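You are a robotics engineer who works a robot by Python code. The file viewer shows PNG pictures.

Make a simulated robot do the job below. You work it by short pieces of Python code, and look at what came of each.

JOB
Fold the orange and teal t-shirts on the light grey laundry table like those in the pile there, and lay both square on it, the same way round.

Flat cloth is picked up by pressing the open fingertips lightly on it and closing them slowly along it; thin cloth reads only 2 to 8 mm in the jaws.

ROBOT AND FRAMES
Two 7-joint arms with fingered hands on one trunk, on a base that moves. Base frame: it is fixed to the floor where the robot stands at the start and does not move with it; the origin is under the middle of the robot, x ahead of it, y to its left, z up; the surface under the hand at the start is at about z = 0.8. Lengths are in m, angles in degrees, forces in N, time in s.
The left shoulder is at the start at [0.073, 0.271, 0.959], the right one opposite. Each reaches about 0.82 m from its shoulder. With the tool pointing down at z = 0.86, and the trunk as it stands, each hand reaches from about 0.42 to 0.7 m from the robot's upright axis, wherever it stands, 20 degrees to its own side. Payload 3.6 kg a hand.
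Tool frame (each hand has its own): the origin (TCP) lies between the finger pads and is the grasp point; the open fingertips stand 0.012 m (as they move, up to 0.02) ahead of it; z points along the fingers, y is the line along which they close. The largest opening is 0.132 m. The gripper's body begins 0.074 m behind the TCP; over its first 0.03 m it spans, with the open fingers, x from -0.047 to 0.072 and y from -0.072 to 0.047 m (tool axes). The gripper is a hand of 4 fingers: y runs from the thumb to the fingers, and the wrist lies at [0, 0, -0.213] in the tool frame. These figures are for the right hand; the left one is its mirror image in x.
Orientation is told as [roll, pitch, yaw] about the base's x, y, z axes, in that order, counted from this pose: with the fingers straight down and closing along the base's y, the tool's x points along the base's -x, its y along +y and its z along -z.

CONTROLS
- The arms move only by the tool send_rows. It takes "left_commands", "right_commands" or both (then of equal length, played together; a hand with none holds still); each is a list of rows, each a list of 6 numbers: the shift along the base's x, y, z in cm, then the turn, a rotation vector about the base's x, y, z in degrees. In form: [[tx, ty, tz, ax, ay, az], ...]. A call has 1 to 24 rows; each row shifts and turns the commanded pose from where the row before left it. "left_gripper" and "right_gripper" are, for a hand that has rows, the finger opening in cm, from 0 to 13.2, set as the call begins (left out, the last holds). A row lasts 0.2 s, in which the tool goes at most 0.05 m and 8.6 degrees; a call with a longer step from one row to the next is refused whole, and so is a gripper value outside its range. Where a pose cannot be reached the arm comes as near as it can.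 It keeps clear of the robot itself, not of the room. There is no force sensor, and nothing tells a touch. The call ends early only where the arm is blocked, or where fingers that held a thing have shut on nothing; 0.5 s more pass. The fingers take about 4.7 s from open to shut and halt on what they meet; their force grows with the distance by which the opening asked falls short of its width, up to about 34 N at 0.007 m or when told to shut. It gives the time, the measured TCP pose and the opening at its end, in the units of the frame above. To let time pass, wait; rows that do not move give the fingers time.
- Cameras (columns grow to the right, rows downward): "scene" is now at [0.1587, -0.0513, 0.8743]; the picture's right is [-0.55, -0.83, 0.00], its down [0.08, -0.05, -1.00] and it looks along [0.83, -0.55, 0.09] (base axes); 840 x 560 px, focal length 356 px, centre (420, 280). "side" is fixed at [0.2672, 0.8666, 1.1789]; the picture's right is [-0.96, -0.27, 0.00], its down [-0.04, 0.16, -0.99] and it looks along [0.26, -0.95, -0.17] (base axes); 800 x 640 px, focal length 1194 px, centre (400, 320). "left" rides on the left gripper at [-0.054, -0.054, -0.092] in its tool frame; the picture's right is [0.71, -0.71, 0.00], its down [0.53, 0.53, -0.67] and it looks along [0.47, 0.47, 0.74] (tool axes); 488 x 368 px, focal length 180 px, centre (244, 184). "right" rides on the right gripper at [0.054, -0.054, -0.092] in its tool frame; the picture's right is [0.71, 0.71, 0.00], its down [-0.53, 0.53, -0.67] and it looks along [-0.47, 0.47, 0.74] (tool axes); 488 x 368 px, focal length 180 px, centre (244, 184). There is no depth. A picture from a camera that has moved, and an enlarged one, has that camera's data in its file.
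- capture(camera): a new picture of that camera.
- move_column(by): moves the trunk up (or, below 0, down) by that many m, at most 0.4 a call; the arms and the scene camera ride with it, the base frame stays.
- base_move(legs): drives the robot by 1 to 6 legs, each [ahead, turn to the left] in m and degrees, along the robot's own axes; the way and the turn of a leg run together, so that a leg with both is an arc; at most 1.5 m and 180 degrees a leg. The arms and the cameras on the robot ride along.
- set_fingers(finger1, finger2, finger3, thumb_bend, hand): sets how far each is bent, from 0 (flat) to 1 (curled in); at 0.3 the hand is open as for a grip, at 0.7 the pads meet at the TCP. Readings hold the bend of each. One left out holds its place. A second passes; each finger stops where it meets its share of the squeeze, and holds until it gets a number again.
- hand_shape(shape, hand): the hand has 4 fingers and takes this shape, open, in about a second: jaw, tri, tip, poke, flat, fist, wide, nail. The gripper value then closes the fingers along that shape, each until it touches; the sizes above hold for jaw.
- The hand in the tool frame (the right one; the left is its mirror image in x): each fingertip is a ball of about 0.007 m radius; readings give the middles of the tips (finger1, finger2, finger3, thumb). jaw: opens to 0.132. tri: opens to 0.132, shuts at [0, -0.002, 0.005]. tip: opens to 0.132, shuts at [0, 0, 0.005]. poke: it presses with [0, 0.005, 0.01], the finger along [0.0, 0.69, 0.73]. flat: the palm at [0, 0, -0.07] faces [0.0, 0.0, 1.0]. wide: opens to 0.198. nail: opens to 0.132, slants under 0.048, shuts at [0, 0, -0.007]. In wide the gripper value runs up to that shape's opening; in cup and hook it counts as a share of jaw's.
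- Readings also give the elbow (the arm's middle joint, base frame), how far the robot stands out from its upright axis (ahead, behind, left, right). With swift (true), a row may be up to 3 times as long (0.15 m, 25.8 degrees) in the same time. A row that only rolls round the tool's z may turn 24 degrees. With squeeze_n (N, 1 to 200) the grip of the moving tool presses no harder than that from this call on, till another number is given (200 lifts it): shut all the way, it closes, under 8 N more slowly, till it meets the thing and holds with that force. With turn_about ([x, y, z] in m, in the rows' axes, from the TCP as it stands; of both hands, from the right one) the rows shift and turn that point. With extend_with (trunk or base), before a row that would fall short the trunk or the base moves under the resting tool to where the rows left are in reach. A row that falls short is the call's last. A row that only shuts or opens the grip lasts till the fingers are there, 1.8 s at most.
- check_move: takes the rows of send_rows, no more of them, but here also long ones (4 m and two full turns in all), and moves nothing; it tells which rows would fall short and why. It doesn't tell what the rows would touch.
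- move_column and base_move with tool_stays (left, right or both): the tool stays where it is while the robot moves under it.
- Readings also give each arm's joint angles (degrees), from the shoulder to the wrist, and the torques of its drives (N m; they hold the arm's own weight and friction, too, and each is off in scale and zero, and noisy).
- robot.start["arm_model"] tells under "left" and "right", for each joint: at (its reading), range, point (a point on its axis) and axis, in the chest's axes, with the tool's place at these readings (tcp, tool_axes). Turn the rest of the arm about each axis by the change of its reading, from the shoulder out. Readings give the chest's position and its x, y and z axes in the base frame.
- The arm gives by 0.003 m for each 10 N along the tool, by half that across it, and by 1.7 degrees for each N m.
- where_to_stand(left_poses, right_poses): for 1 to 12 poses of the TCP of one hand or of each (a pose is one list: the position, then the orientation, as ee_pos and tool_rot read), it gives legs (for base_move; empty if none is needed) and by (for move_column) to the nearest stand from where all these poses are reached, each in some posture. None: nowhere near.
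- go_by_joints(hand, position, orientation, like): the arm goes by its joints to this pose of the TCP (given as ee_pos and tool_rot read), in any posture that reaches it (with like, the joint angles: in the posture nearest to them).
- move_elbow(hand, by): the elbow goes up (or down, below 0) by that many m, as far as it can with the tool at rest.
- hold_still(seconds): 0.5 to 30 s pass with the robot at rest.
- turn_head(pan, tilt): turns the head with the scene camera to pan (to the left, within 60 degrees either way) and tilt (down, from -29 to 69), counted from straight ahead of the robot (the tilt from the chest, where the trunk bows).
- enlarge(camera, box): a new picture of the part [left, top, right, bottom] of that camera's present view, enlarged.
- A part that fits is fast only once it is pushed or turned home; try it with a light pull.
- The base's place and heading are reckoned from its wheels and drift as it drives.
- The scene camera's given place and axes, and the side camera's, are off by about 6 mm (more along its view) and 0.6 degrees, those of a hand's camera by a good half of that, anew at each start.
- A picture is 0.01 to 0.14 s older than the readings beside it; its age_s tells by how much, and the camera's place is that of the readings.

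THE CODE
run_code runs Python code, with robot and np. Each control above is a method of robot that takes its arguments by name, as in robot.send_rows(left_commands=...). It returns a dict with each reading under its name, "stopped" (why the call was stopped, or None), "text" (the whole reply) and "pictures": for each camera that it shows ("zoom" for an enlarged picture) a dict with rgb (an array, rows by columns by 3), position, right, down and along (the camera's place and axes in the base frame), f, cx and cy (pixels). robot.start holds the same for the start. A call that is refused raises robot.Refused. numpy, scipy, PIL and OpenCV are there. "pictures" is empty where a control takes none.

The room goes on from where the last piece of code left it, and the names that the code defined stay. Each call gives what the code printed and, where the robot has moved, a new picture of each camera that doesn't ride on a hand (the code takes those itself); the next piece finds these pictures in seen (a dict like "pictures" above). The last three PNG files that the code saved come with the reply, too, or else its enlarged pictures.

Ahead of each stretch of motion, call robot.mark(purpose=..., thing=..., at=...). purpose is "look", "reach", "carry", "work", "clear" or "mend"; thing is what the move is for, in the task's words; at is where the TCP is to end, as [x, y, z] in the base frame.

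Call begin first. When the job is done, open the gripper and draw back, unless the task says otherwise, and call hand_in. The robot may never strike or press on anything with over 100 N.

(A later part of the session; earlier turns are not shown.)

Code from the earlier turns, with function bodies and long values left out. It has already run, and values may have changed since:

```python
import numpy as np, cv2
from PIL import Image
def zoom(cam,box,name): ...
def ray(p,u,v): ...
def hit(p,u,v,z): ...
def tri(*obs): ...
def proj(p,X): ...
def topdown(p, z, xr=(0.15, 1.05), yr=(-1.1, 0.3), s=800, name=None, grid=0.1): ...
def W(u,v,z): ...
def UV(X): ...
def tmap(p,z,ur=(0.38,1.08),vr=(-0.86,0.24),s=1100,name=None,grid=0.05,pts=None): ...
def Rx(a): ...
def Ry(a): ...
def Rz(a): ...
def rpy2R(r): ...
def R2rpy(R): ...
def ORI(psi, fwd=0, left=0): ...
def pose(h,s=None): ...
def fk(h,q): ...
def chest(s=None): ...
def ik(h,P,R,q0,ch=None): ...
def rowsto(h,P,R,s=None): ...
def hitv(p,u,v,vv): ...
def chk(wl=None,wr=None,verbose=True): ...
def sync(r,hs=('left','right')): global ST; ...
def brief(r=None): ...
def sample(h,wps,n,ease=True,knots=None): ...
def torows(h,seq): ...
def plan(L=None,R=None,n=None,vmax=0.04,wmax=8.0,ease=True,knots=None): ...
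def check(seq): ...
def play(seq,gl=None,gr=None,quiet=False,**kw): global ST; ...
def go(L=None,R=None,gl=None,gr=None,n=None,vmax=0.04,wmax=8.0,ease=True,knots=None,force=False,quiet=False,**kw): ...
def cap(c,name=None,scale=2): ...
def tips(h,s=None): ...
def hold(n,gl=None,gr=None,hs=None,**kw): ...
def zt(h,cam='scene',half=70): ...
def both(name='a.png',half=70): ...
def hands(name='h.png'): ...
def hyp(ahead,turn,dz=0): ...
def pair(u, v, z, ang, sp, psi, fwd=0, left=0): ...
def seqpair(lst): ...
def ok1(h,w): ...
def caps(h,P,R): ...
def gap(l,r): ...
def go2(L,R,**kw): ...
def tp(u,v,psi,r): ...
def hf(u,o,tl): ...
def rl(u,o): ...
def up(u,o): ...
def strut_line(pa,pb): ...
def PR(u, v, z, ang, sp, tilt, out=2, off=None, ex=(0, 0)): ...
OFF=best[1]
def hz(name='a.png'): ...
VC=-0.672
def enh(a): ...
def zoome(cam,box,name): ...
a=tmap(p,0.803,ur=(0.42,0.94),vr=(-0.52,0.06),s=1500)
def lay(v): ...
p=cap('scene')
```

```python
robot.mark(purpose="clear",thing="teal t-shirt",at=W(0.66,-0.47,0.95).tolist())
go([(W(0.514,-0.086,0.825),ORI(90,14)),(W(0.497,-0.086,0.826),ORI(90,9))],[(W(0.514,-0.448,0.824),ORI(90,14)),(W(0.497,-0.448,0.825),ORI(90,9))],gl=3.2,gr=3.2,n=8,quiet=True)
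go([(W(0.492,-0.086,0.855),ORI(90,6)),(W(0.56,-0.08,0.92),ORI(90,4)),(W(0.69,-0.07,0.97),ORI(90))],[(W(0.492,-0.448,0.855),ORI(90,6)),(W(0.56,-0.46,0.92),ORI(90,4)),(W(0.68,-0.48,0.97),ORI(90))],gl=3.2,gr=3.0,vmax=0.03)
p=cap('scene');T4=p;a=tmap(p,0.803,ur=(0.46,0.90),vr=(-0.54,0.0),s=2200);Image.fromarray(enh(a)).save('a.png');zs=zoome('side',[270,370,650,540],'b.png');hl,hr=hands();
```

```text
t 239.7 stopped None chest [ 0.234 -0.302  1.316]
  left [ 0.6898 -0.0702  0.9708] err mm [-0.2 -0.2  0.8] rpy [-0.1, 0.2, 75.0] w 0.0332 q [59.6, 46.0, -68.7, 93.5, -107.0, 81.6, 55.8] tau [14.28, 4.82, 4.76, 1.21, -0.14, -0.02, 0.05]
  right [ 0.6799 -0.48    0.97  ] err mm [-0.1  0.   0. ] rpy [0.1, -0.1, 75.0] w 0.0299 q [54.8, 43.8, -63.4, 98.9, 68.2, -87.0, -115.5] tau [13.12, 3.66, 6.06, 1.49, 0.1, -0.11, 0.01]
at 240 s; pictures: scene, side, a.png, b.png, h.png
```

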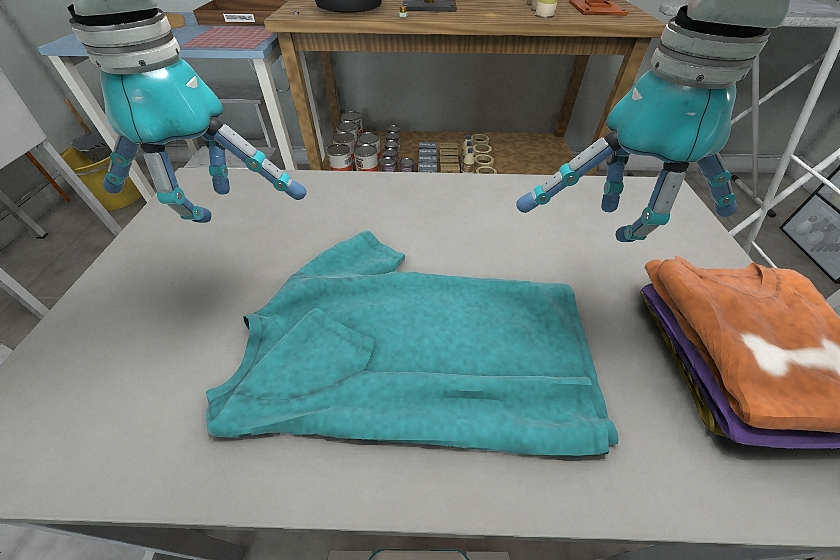

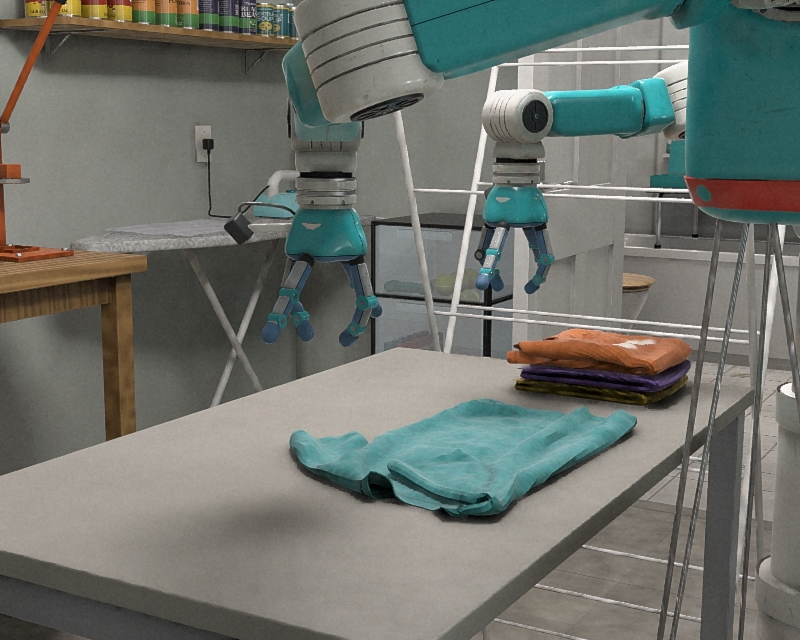

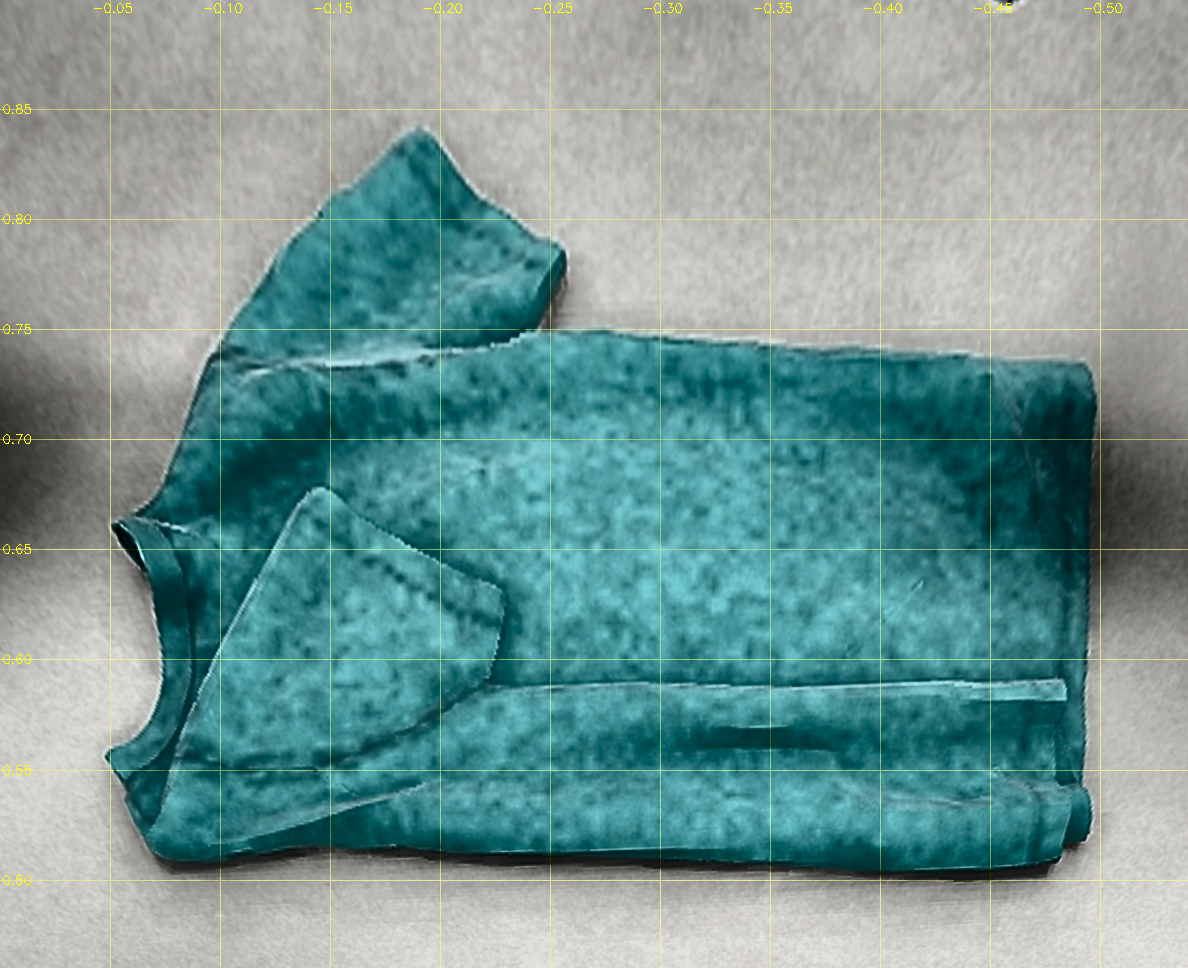

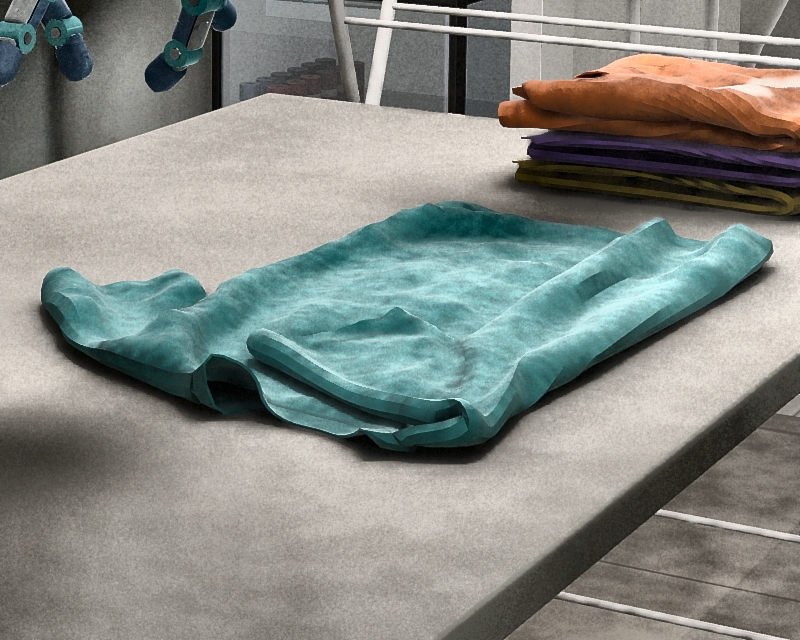

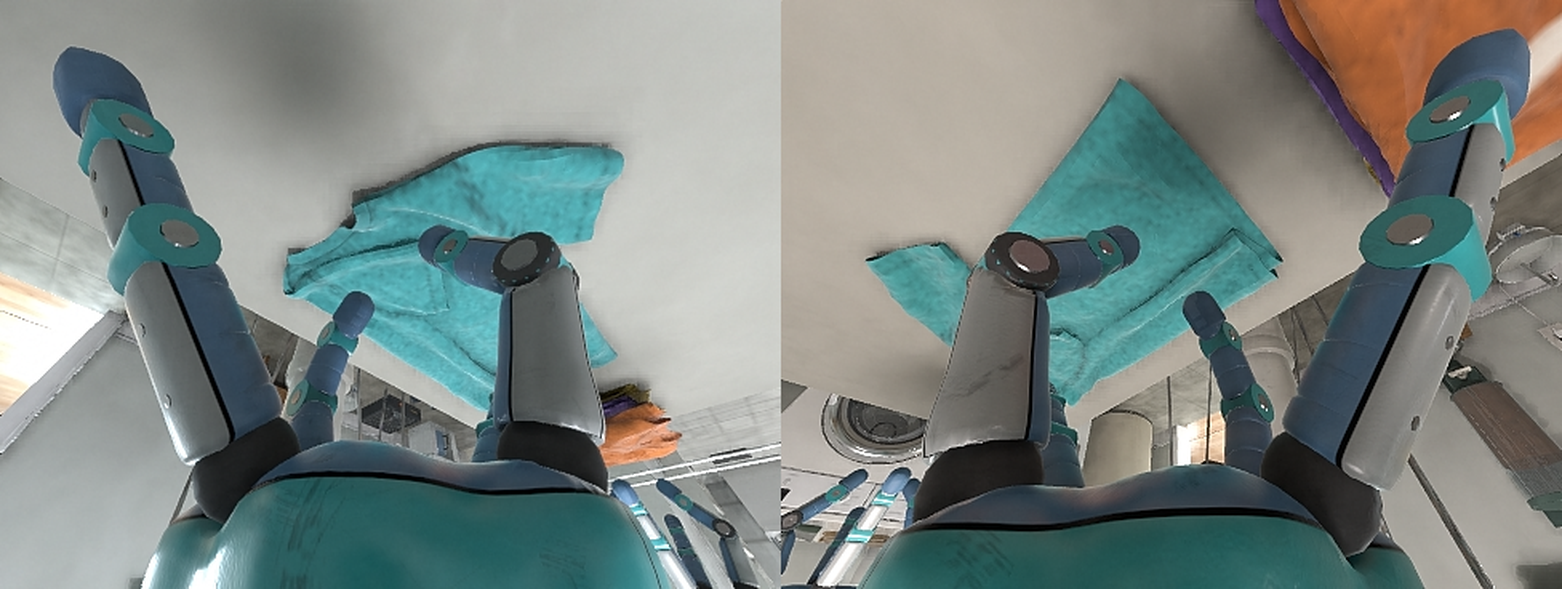

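```python
for n,obs in dict(tip=[(hl,389,97),(T4,368,231)],tip2=[(hl,389,97),(zs,55,272)],corner=[(hr,212,49),(T4,571,285)],armpit=[(hr,118,168),(T4,400,271)]).items():
    X,e=tri(*obs);print(n,UV(X).round(3),e)
robot.mark(purpose="reach",thing="teal t-shirt",at=W(0.715,-0.47,0.811).tolist())
r=robot.move_column(by=-0.075);sync(r)
go([(W(0.77,-0.16,0.885),ORI(90)),(W(0.797,-0.185,0.865),ORI(90))],[(W(0.705,-0.474,0.88),ORI(90)),(W(0.716,-0.470,0.86),ORI(90))],gl=3.0,gr=2.6,vmax=0.03)
hl,hr=hands()
a=tmap(hl,0.815,ur=(0.62,0.90),vr=(-0.33,-0.04),s=2000,grid=0.05,pts=tp(0.797,-0.185,90,0.022));b=tmap(hr,0.806,ur=(0.58,0.86),vr=(-0.61,-0.32),s=2000,grid=0.05,pts=tp(0.716,-0.470,90,0.02))
Image.fromarray(np.hstack([a,b])).save('a.png')
```

```text
tip [ 0.823 -0.196  0.818] [0.0006, 0.0006]
tip2 [ 0.823 -0.197  0.818] [0.0003, 0.0003]
corner [ 0.74  -0.495  0.8  ] [0.0055, 0.0055]
armpit [ 0.752 -0.25   0.808] [0.0049, 0.0049]
t 243.1 stopped None chest [ 0.236 -0.302  1.241]
  left [ 0.7967 -0.1847  0.8639] err mm [-0.3  0.3 -1.1] rpy [-0.1, 0.0, 75.0] w 0.0294 q [70.7, 12.1, -68.7, 39.7, -106.9, 77.3, 37.7] tau [16.41, 3.79, 2.2, 1.36, -0.13, -0.14, 0.05]
  right [ 0.7166 -0.4701  0.8592] err mm [ 0.6 -0.1 -0.8] rpy [0.1, 0.0, 75.1] w 0.0261 q [55.9, 37.6, -65.3, 85.2, 66.6, -82.7, -122.1] tau [13.32, 4.11, 5.66, 2.05, 0.02, -0.02, 0.0]
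at 243 s; pictures: scene, side, h.png, a.png
```

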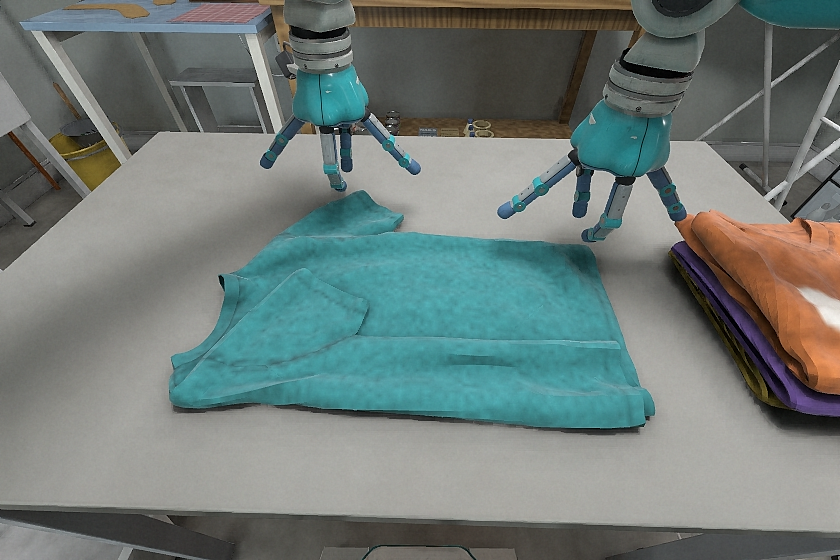

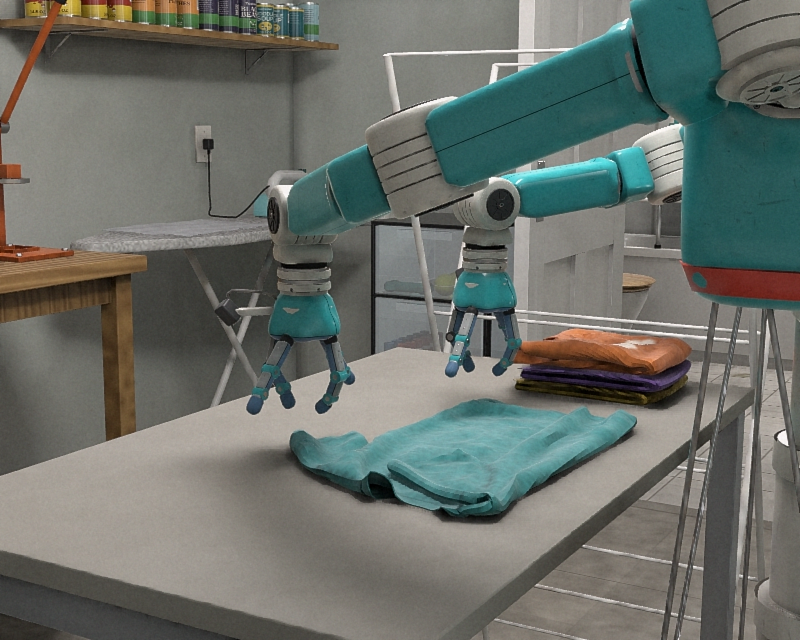

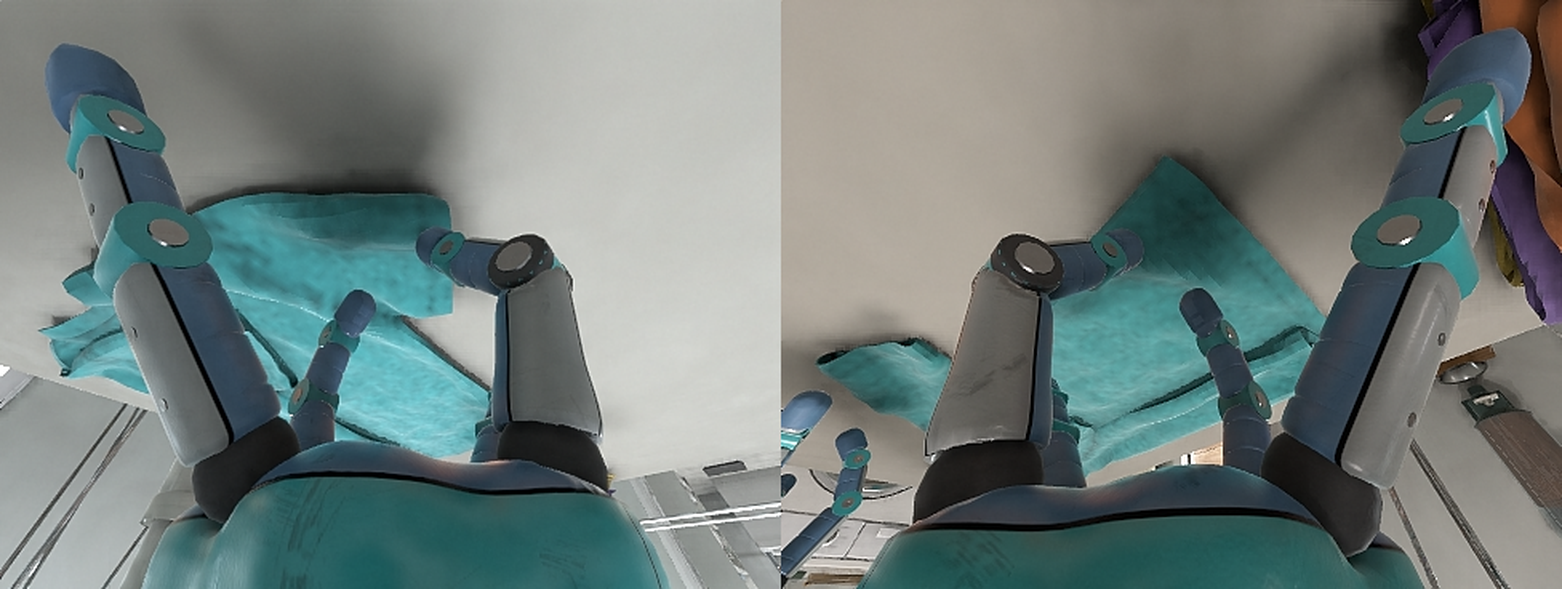

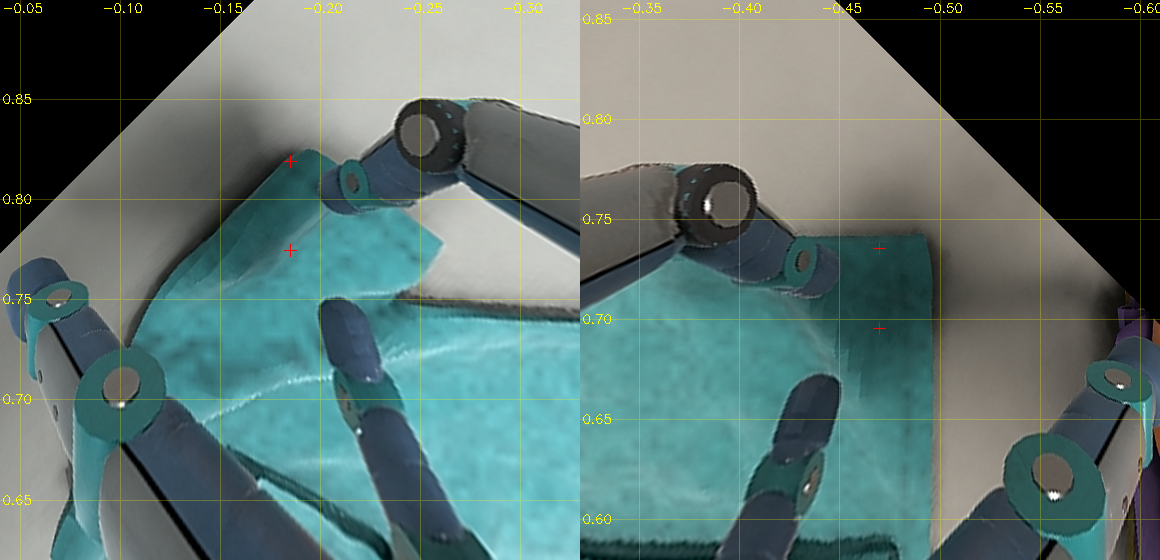

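```python
seq=plan([(W(0.808,-0.193,0.8108),ORI(84))],[(W(0.723,-0.468,0.8088),ORI(96))],vmax=0.015);t=check(seq);print(t)
if 'every row' not in t:
    r=robot.move_column(by=-0.03);sync(r)
go([(W(0.808,-0.193,0.8108),ORI(84))],[(W(0.723,-0.468,0.8088),ORI(96))],vmax=0.015)
go([(W(0.795,-0.192,0.8108),ORI(84))],[(W(0.712,-0.469,0.8088),ORI(96))],gl=0,gr=0,n=6,ease=False,quiet=True)
hold(2,0,0)
both('b.png');hz('c.png')
```

```text
left hand would fall short: row 4, 5 (row 4: the arm is stretched; short by 0.013 m and 1.0 degrees; the last pose is in reach with the trunk moved by -0.05 m; with extend_with the robot looks for a place from which the rows are in reach)
t 245.3 stopped None chest [ 0.235 -0.302  1.21 ]
  left [ 0.8065 -0.1938  0.8146] err mm [-1.5 -0.8  3.8] rpy [0.0, -0.1, 69.1] w 0.0306 q [75.4, 1.2, -79.3, 16.0, -93.1, 71.2, 20.5] tau [11.54, 2.53, -0.42, -0.62, -0.26, -0.26, 0.06]
  right [ 0.7224 -0.4679  0.8099] err mm [-0.6  0.1  1.1] rpy [0.0, 0.0, 81.1] w 0.0269 q [54.8, 35.0, -64.6, 80.9, 64.5, -81.6, -130.4] tau [12.28, 3.52, 4.69, 1.58, -0.04, 0.2, 0.03]
t 248.2 stopped None chest [ 0.235 -0.302  1.21 ]
  left [ 0.7969 -0.1933  0.8156] err mm [ 1.9 -1.3  4.8] rpy [-0.1, -0.1, 69.2] w 0.0 q [74.2, 8.8, -81.0, 32.5, -94.9, 71.2, 30.0] tau [10.86, 2.34, 0.12, 0.18, 0.07, 0.19, 0.03]
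  right [ 0.7128 -0.4682  0.8111] err mm [0.8 0.8 2.3] rpy [-0.2, -0.1, 81.0] w 0.0 q [53.9, 36.2, -64.7, 84.3, 64.0, -81.9, -128.4] tau [10.71, 3.33, 3.9, 1.24, 0.07, -0.15, -0.01]
at 248 s; pictures: scene, side, b.png, c.png
```

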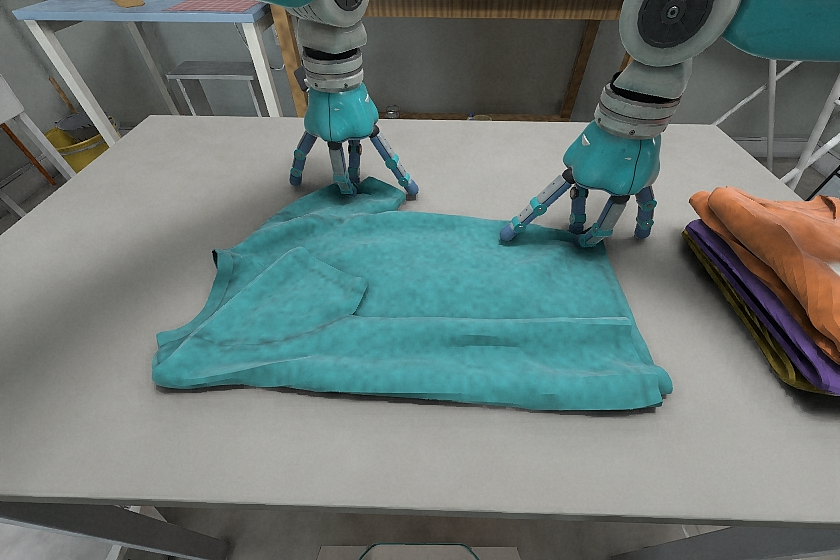

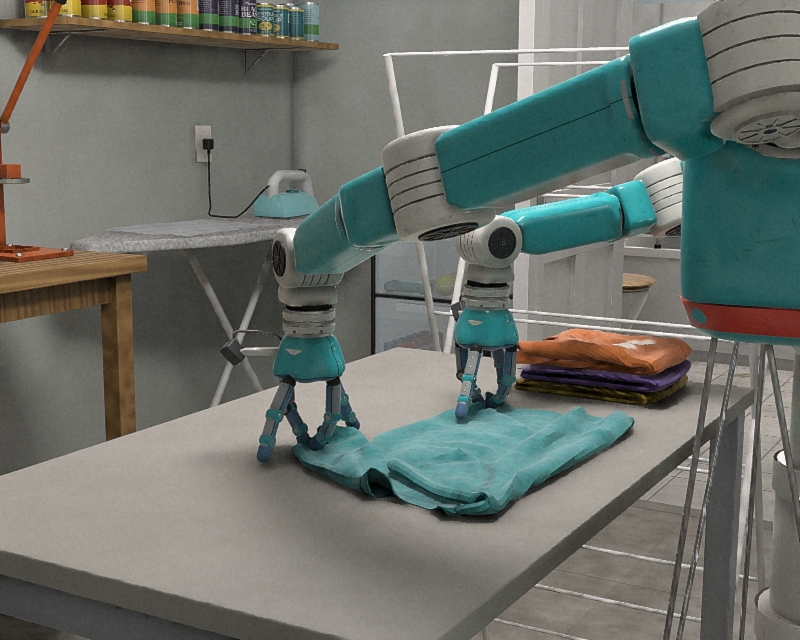

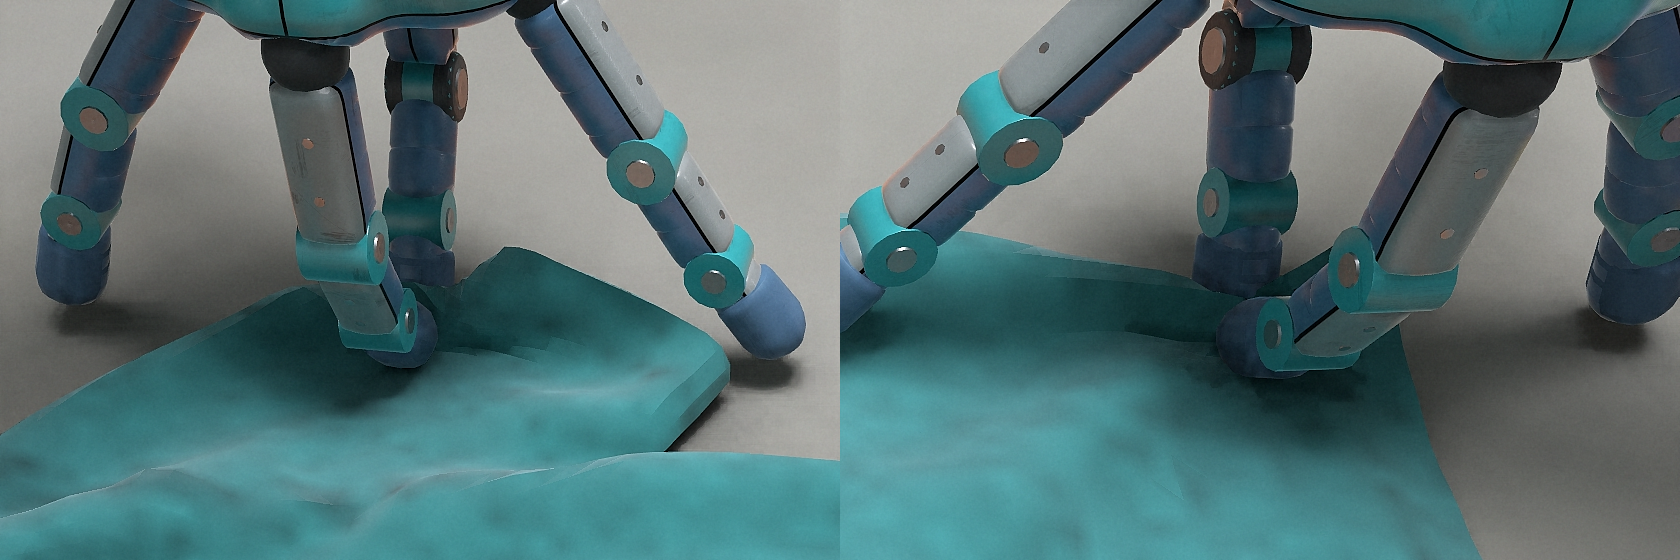

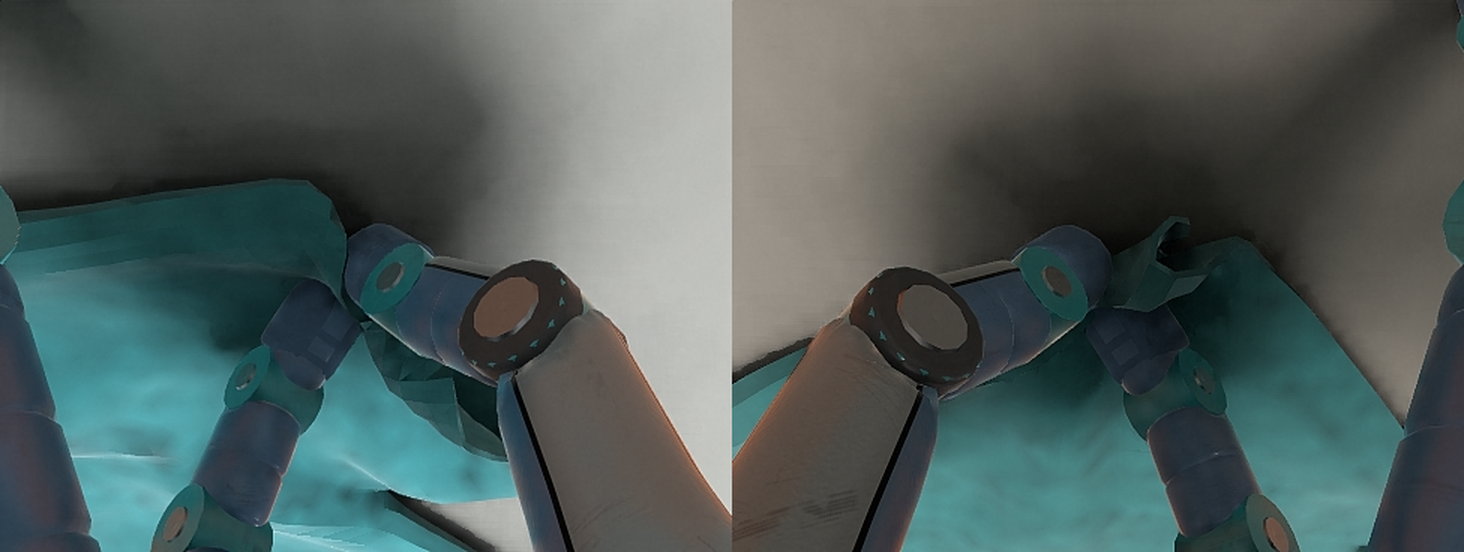

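```python
robot.mark(purpose="work",thing="teal t-shirt",at=W(0.634,-0.472,0.829).tolist())
go([(W(0.792,-0.191,0.85),ORI(86,3)),(W(0.757,-0.187,0.902),ORI(88,8)),(W(0.683,-0.183,0.928),ORI(90,15)),(W(0.615,-0.178,0.910),ORI(90,22)),(W(0.571,-0.175,0.872),ORI(90,27)),(W(0.553,-0.174,0.842),ORI(90,29))],
   [(W(0.711,-0.469,0.826),ORI(95,3)),(W(0.701,-0.469,0.843),ORI(93,8)),(W(0.678,-0.470,0.853),ORI(90,15)),(W(0.657,-0.471,0.850),ORI(90,22)),(W(0.642,-0.472,0.840),ORI(90,27)),(W(0.634,-0.473,0.829),ORI(90,30))],vmax=0.022,knots=[1,2.5,4.3,6,7.4,8.3])
hands();p=cap('scene');tmap(p,0.808,name='a.png');
```

```text
t 253.3 stopped None chest [ 0.237 -0.302  1.21 ]
  left [ 0.5529 -0.1749  0.842 ] err mm [-0.1 -0.9 -0. ] rpy [-28.7, 0.2, 75.1] w 0.0 q [61.7, 34.9, -96.5, 129.7, -154.4, 90.6, 112.5] tau [10.66, 3.27, 3.34, 2.61, -0.28, 0.15, 0.01]
  right [ 0.6342 -0.4731  0.8276] err mm [ 0.2 -0.1 -1.4] rpy [-30.0, 0.0, 75.0] w 0.0 q [41.0, 45.9, -72.6, 123.2, 20.6, -84.5, -92.6] tau [9.36, 4.15, 5.14, 2.69, -0.26, -0.04, -0.07]
at 253 s; pictures: scene, side, h.png, a.png
```

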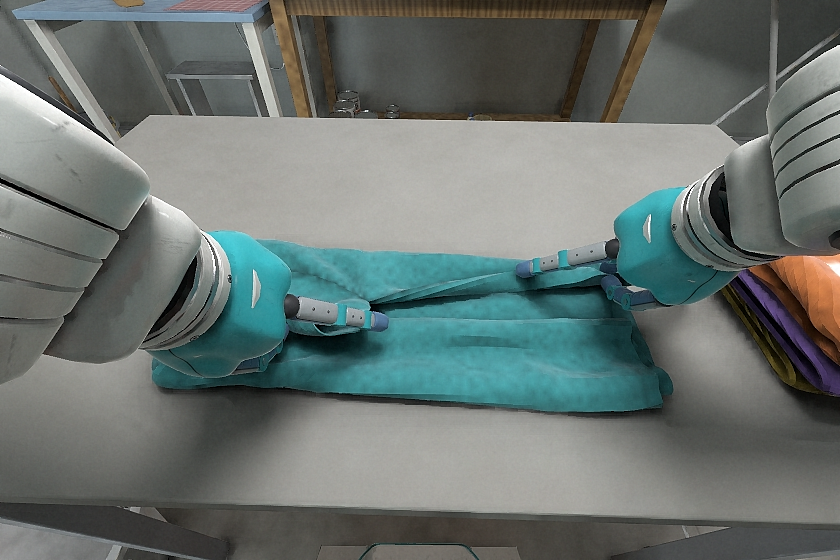

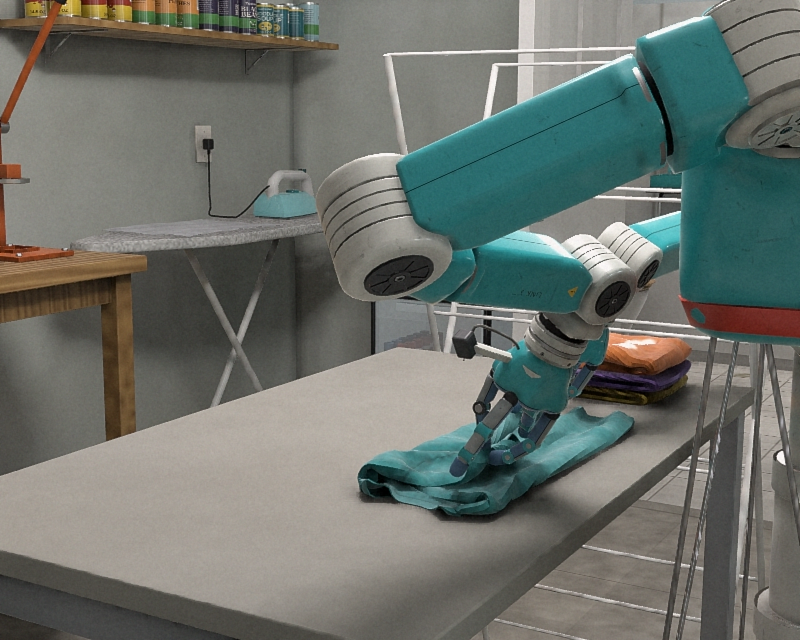

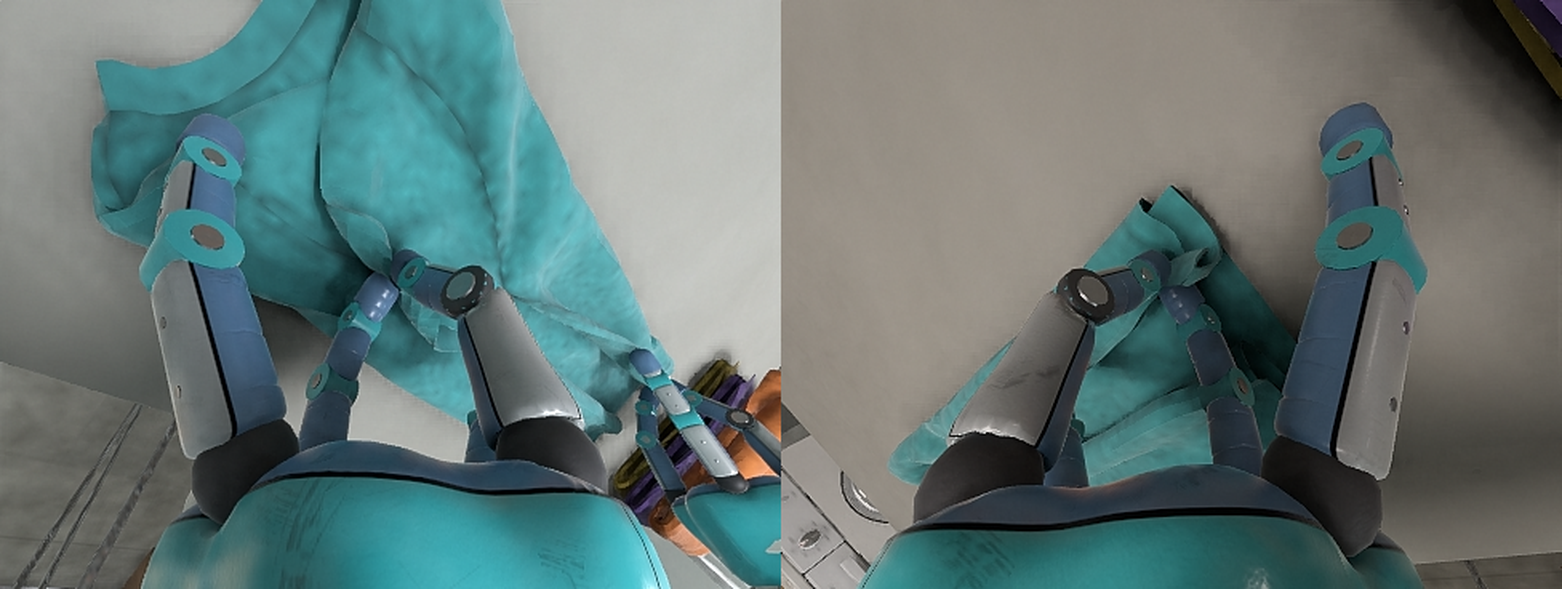

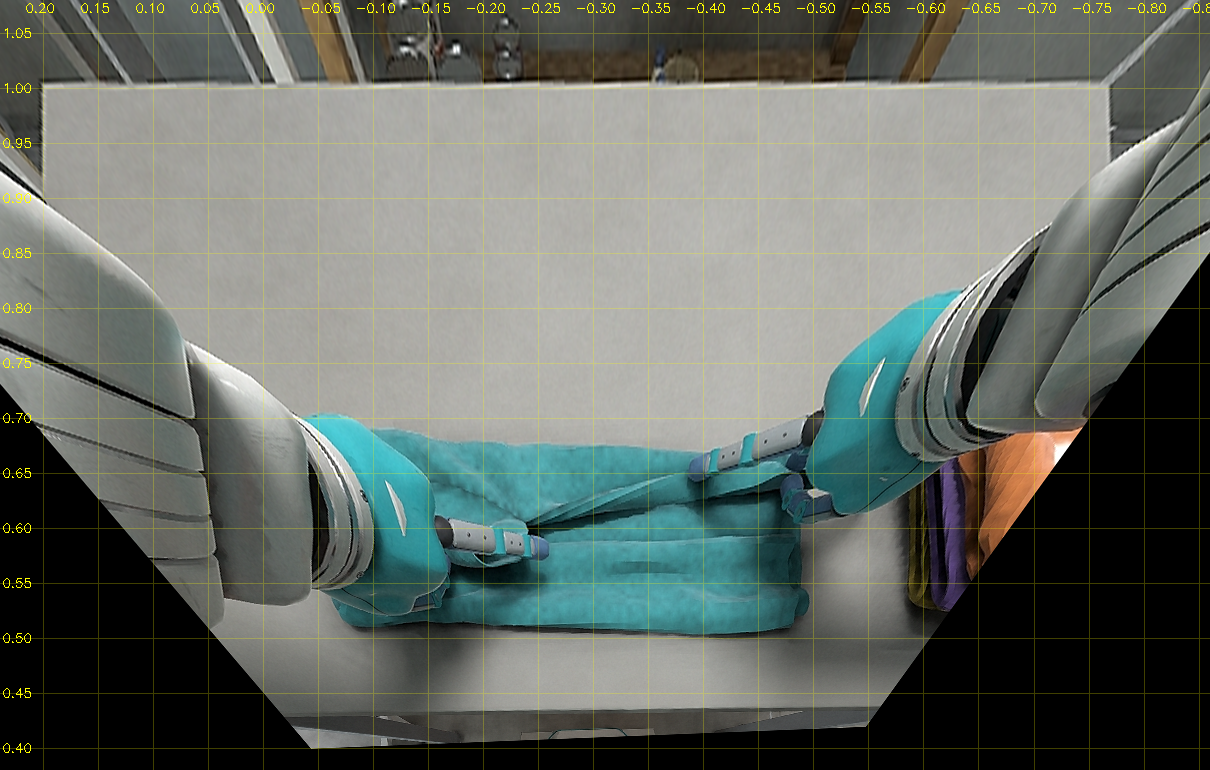

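```python
robot.mark(purpose="clear",thing="teal t-shirt",at=W(0.62,-0.46,0.93).tolist())
go([(W(0.535,-0.174,0.835),ORI(90,18)),(W(0.512,-0.174,0.834),ORI(90,8))],[(W(0.615,-0.470,0.826),ORI(90,18)),(W(0.590,-0.467,0.826),ORI(90,8))],gl=3,gr=3,n=9,quiet=True)
go([(W(0.505,-0.17,0.865),ORI(90,3)),(W(0.58,-0.12,0.94),ORI(70,0))],[(W(0.582,-0.465,0.86),ORI(90,3)),(W(0.62,-0.45,0.94),ORI(70,0))],vmax=0.03)
hands();p=cap('scene');a=tmap(p,0.808,ur=(0.46,0.76),vr=(-0.54,0.0),s=2200);Image.fromarray(enh(a)).save('a.png');zoome('side',[340,380,660,540],'b.png');
```

```text
t 257.5 stopped None chest [ 0.236 -0.302  1.212]
  left [ 0.5801 -0.12    0.9397] err mm [ 0.1 -0.  -0.3] rpy [0.2, 0.4, 55.4] w 0.0305 q [74.8, 52.8, -80.1, 122.9, -98.9, 80.0, 63.7] tau [12.17, 4.0, 4.32, 0.59, -0.13, 0.01, 0.09]
  right [ 0.6202 -0.4494  0.9391] err mm [ 0.2  0.6 -0.9] rpy [0.2, 0.1, 55.0] w 0.0296 q [57.2, 43.8, -57.1, 116.0, 72.6, -99.3, -80.5] tau [11.47, 3.86, 5.87, 1.75, 0.08, -0.13, 0.04]
at 257 s; pictures: scene, side, h.png, a.png, b.png
```

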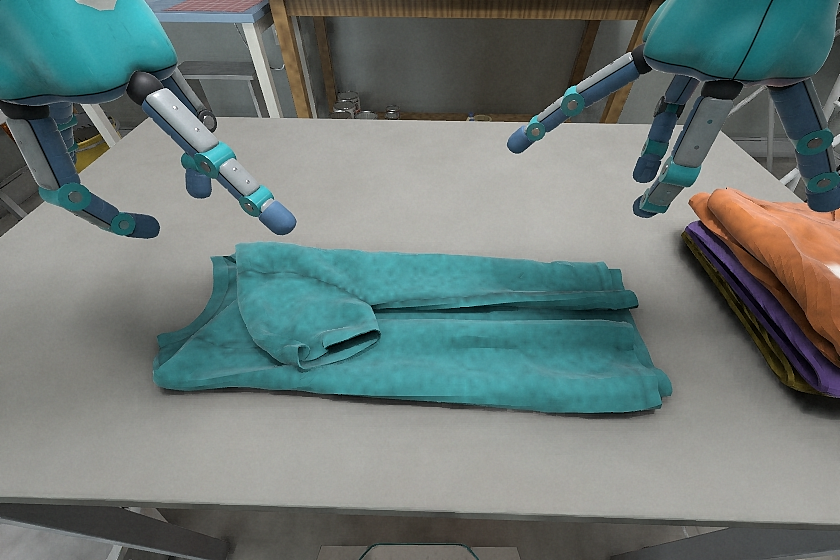

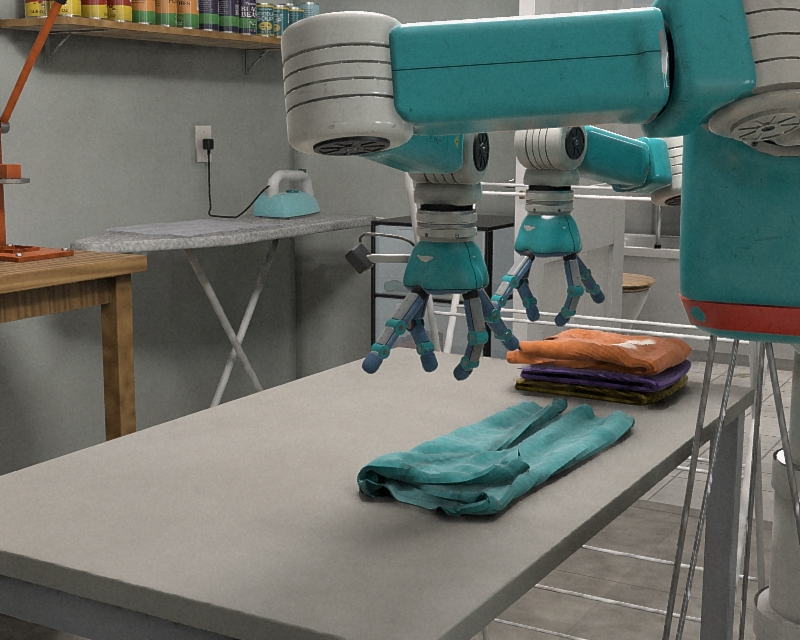

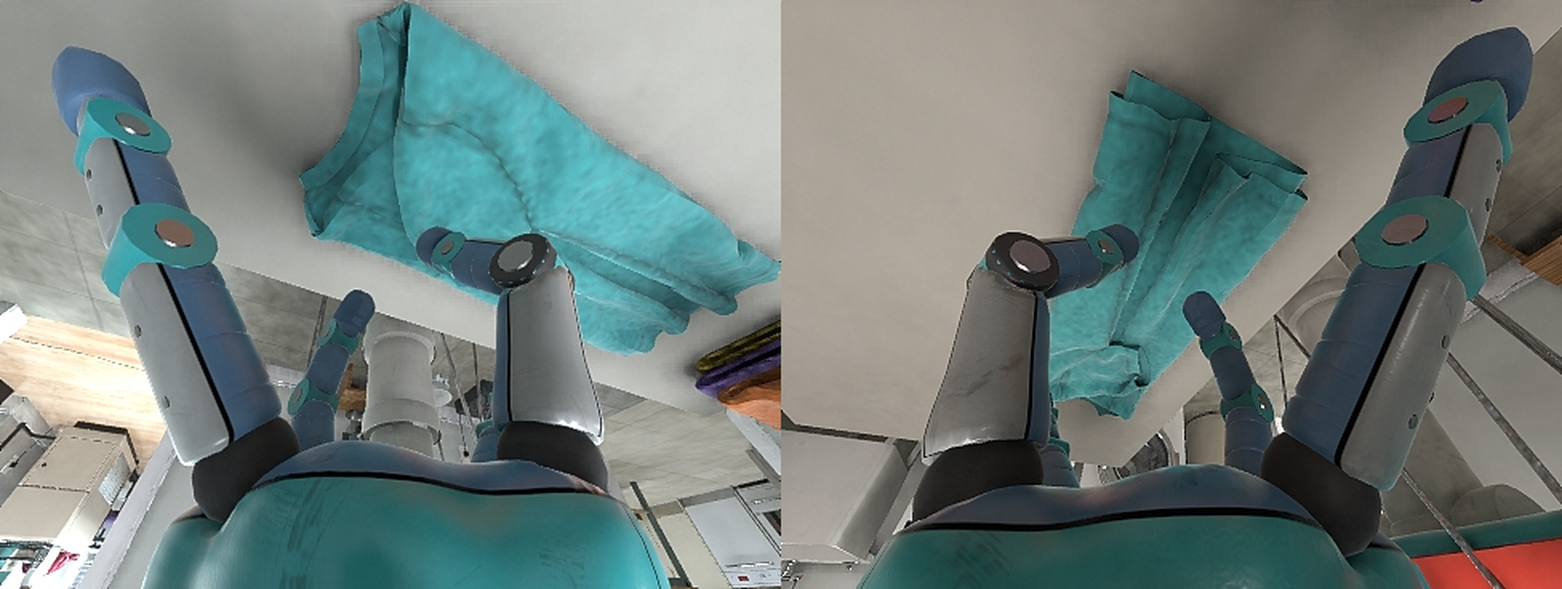

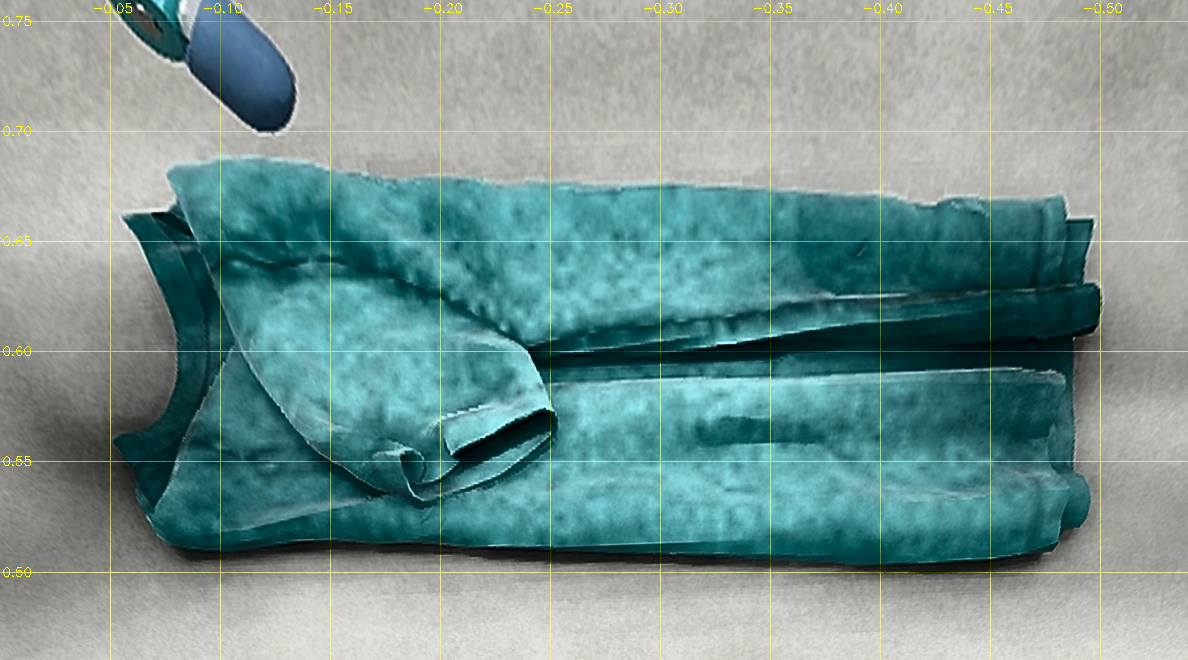

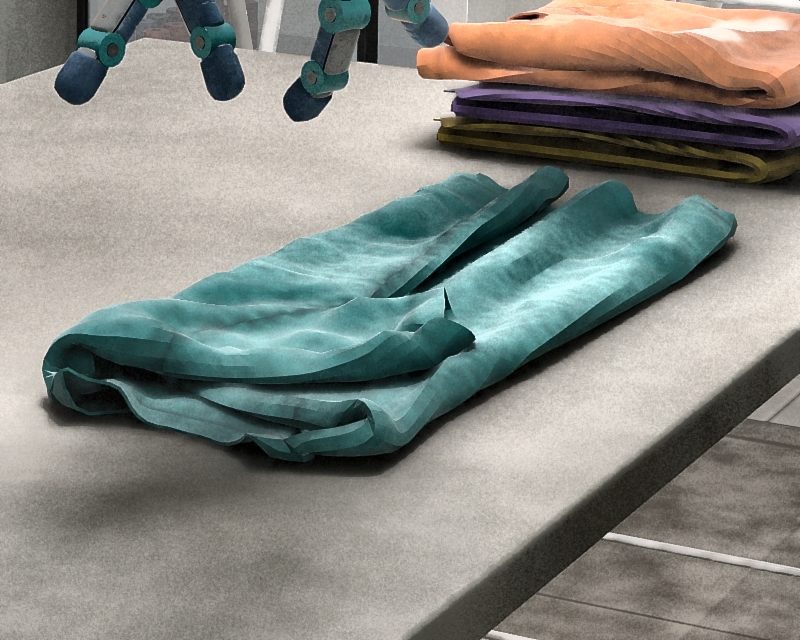

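```python
print(OFF,VC)
brief()
p=cap('scene','s0.png'); q=cap('side','s1.png')
```

```text
-16 -0.672
t 257.5 stopped None chest [ 0.236 -0.302  1.212]
  left [ 0.5801 -0.12    0.9397] err mm [ 0.1 -0.  -0.3] rpy [0.2, 0.4, 55.4] w 0.0305 q [74.8, 52.8, -80.1, 122.9, -98.9, 80.0, 63.7] tau [12.17, 4.0, 4.32, 0.59, -0.13, 0.01, 0.09]
  right [ 0.6202 -0.4494  0.9391] err mm [ 0.2  0.6 -0.9] rpy [0.2, 0.1, 55.0] w 0.0296 q [57.2, 43.8, -57.1, 116.0, 72.6, -99.3, -80.5] tau [11.47, 3.86, 5.87, 1.75, 0.08, -0.13, 0.04]
at 257 s; pictures: s0.png, s1.png
```

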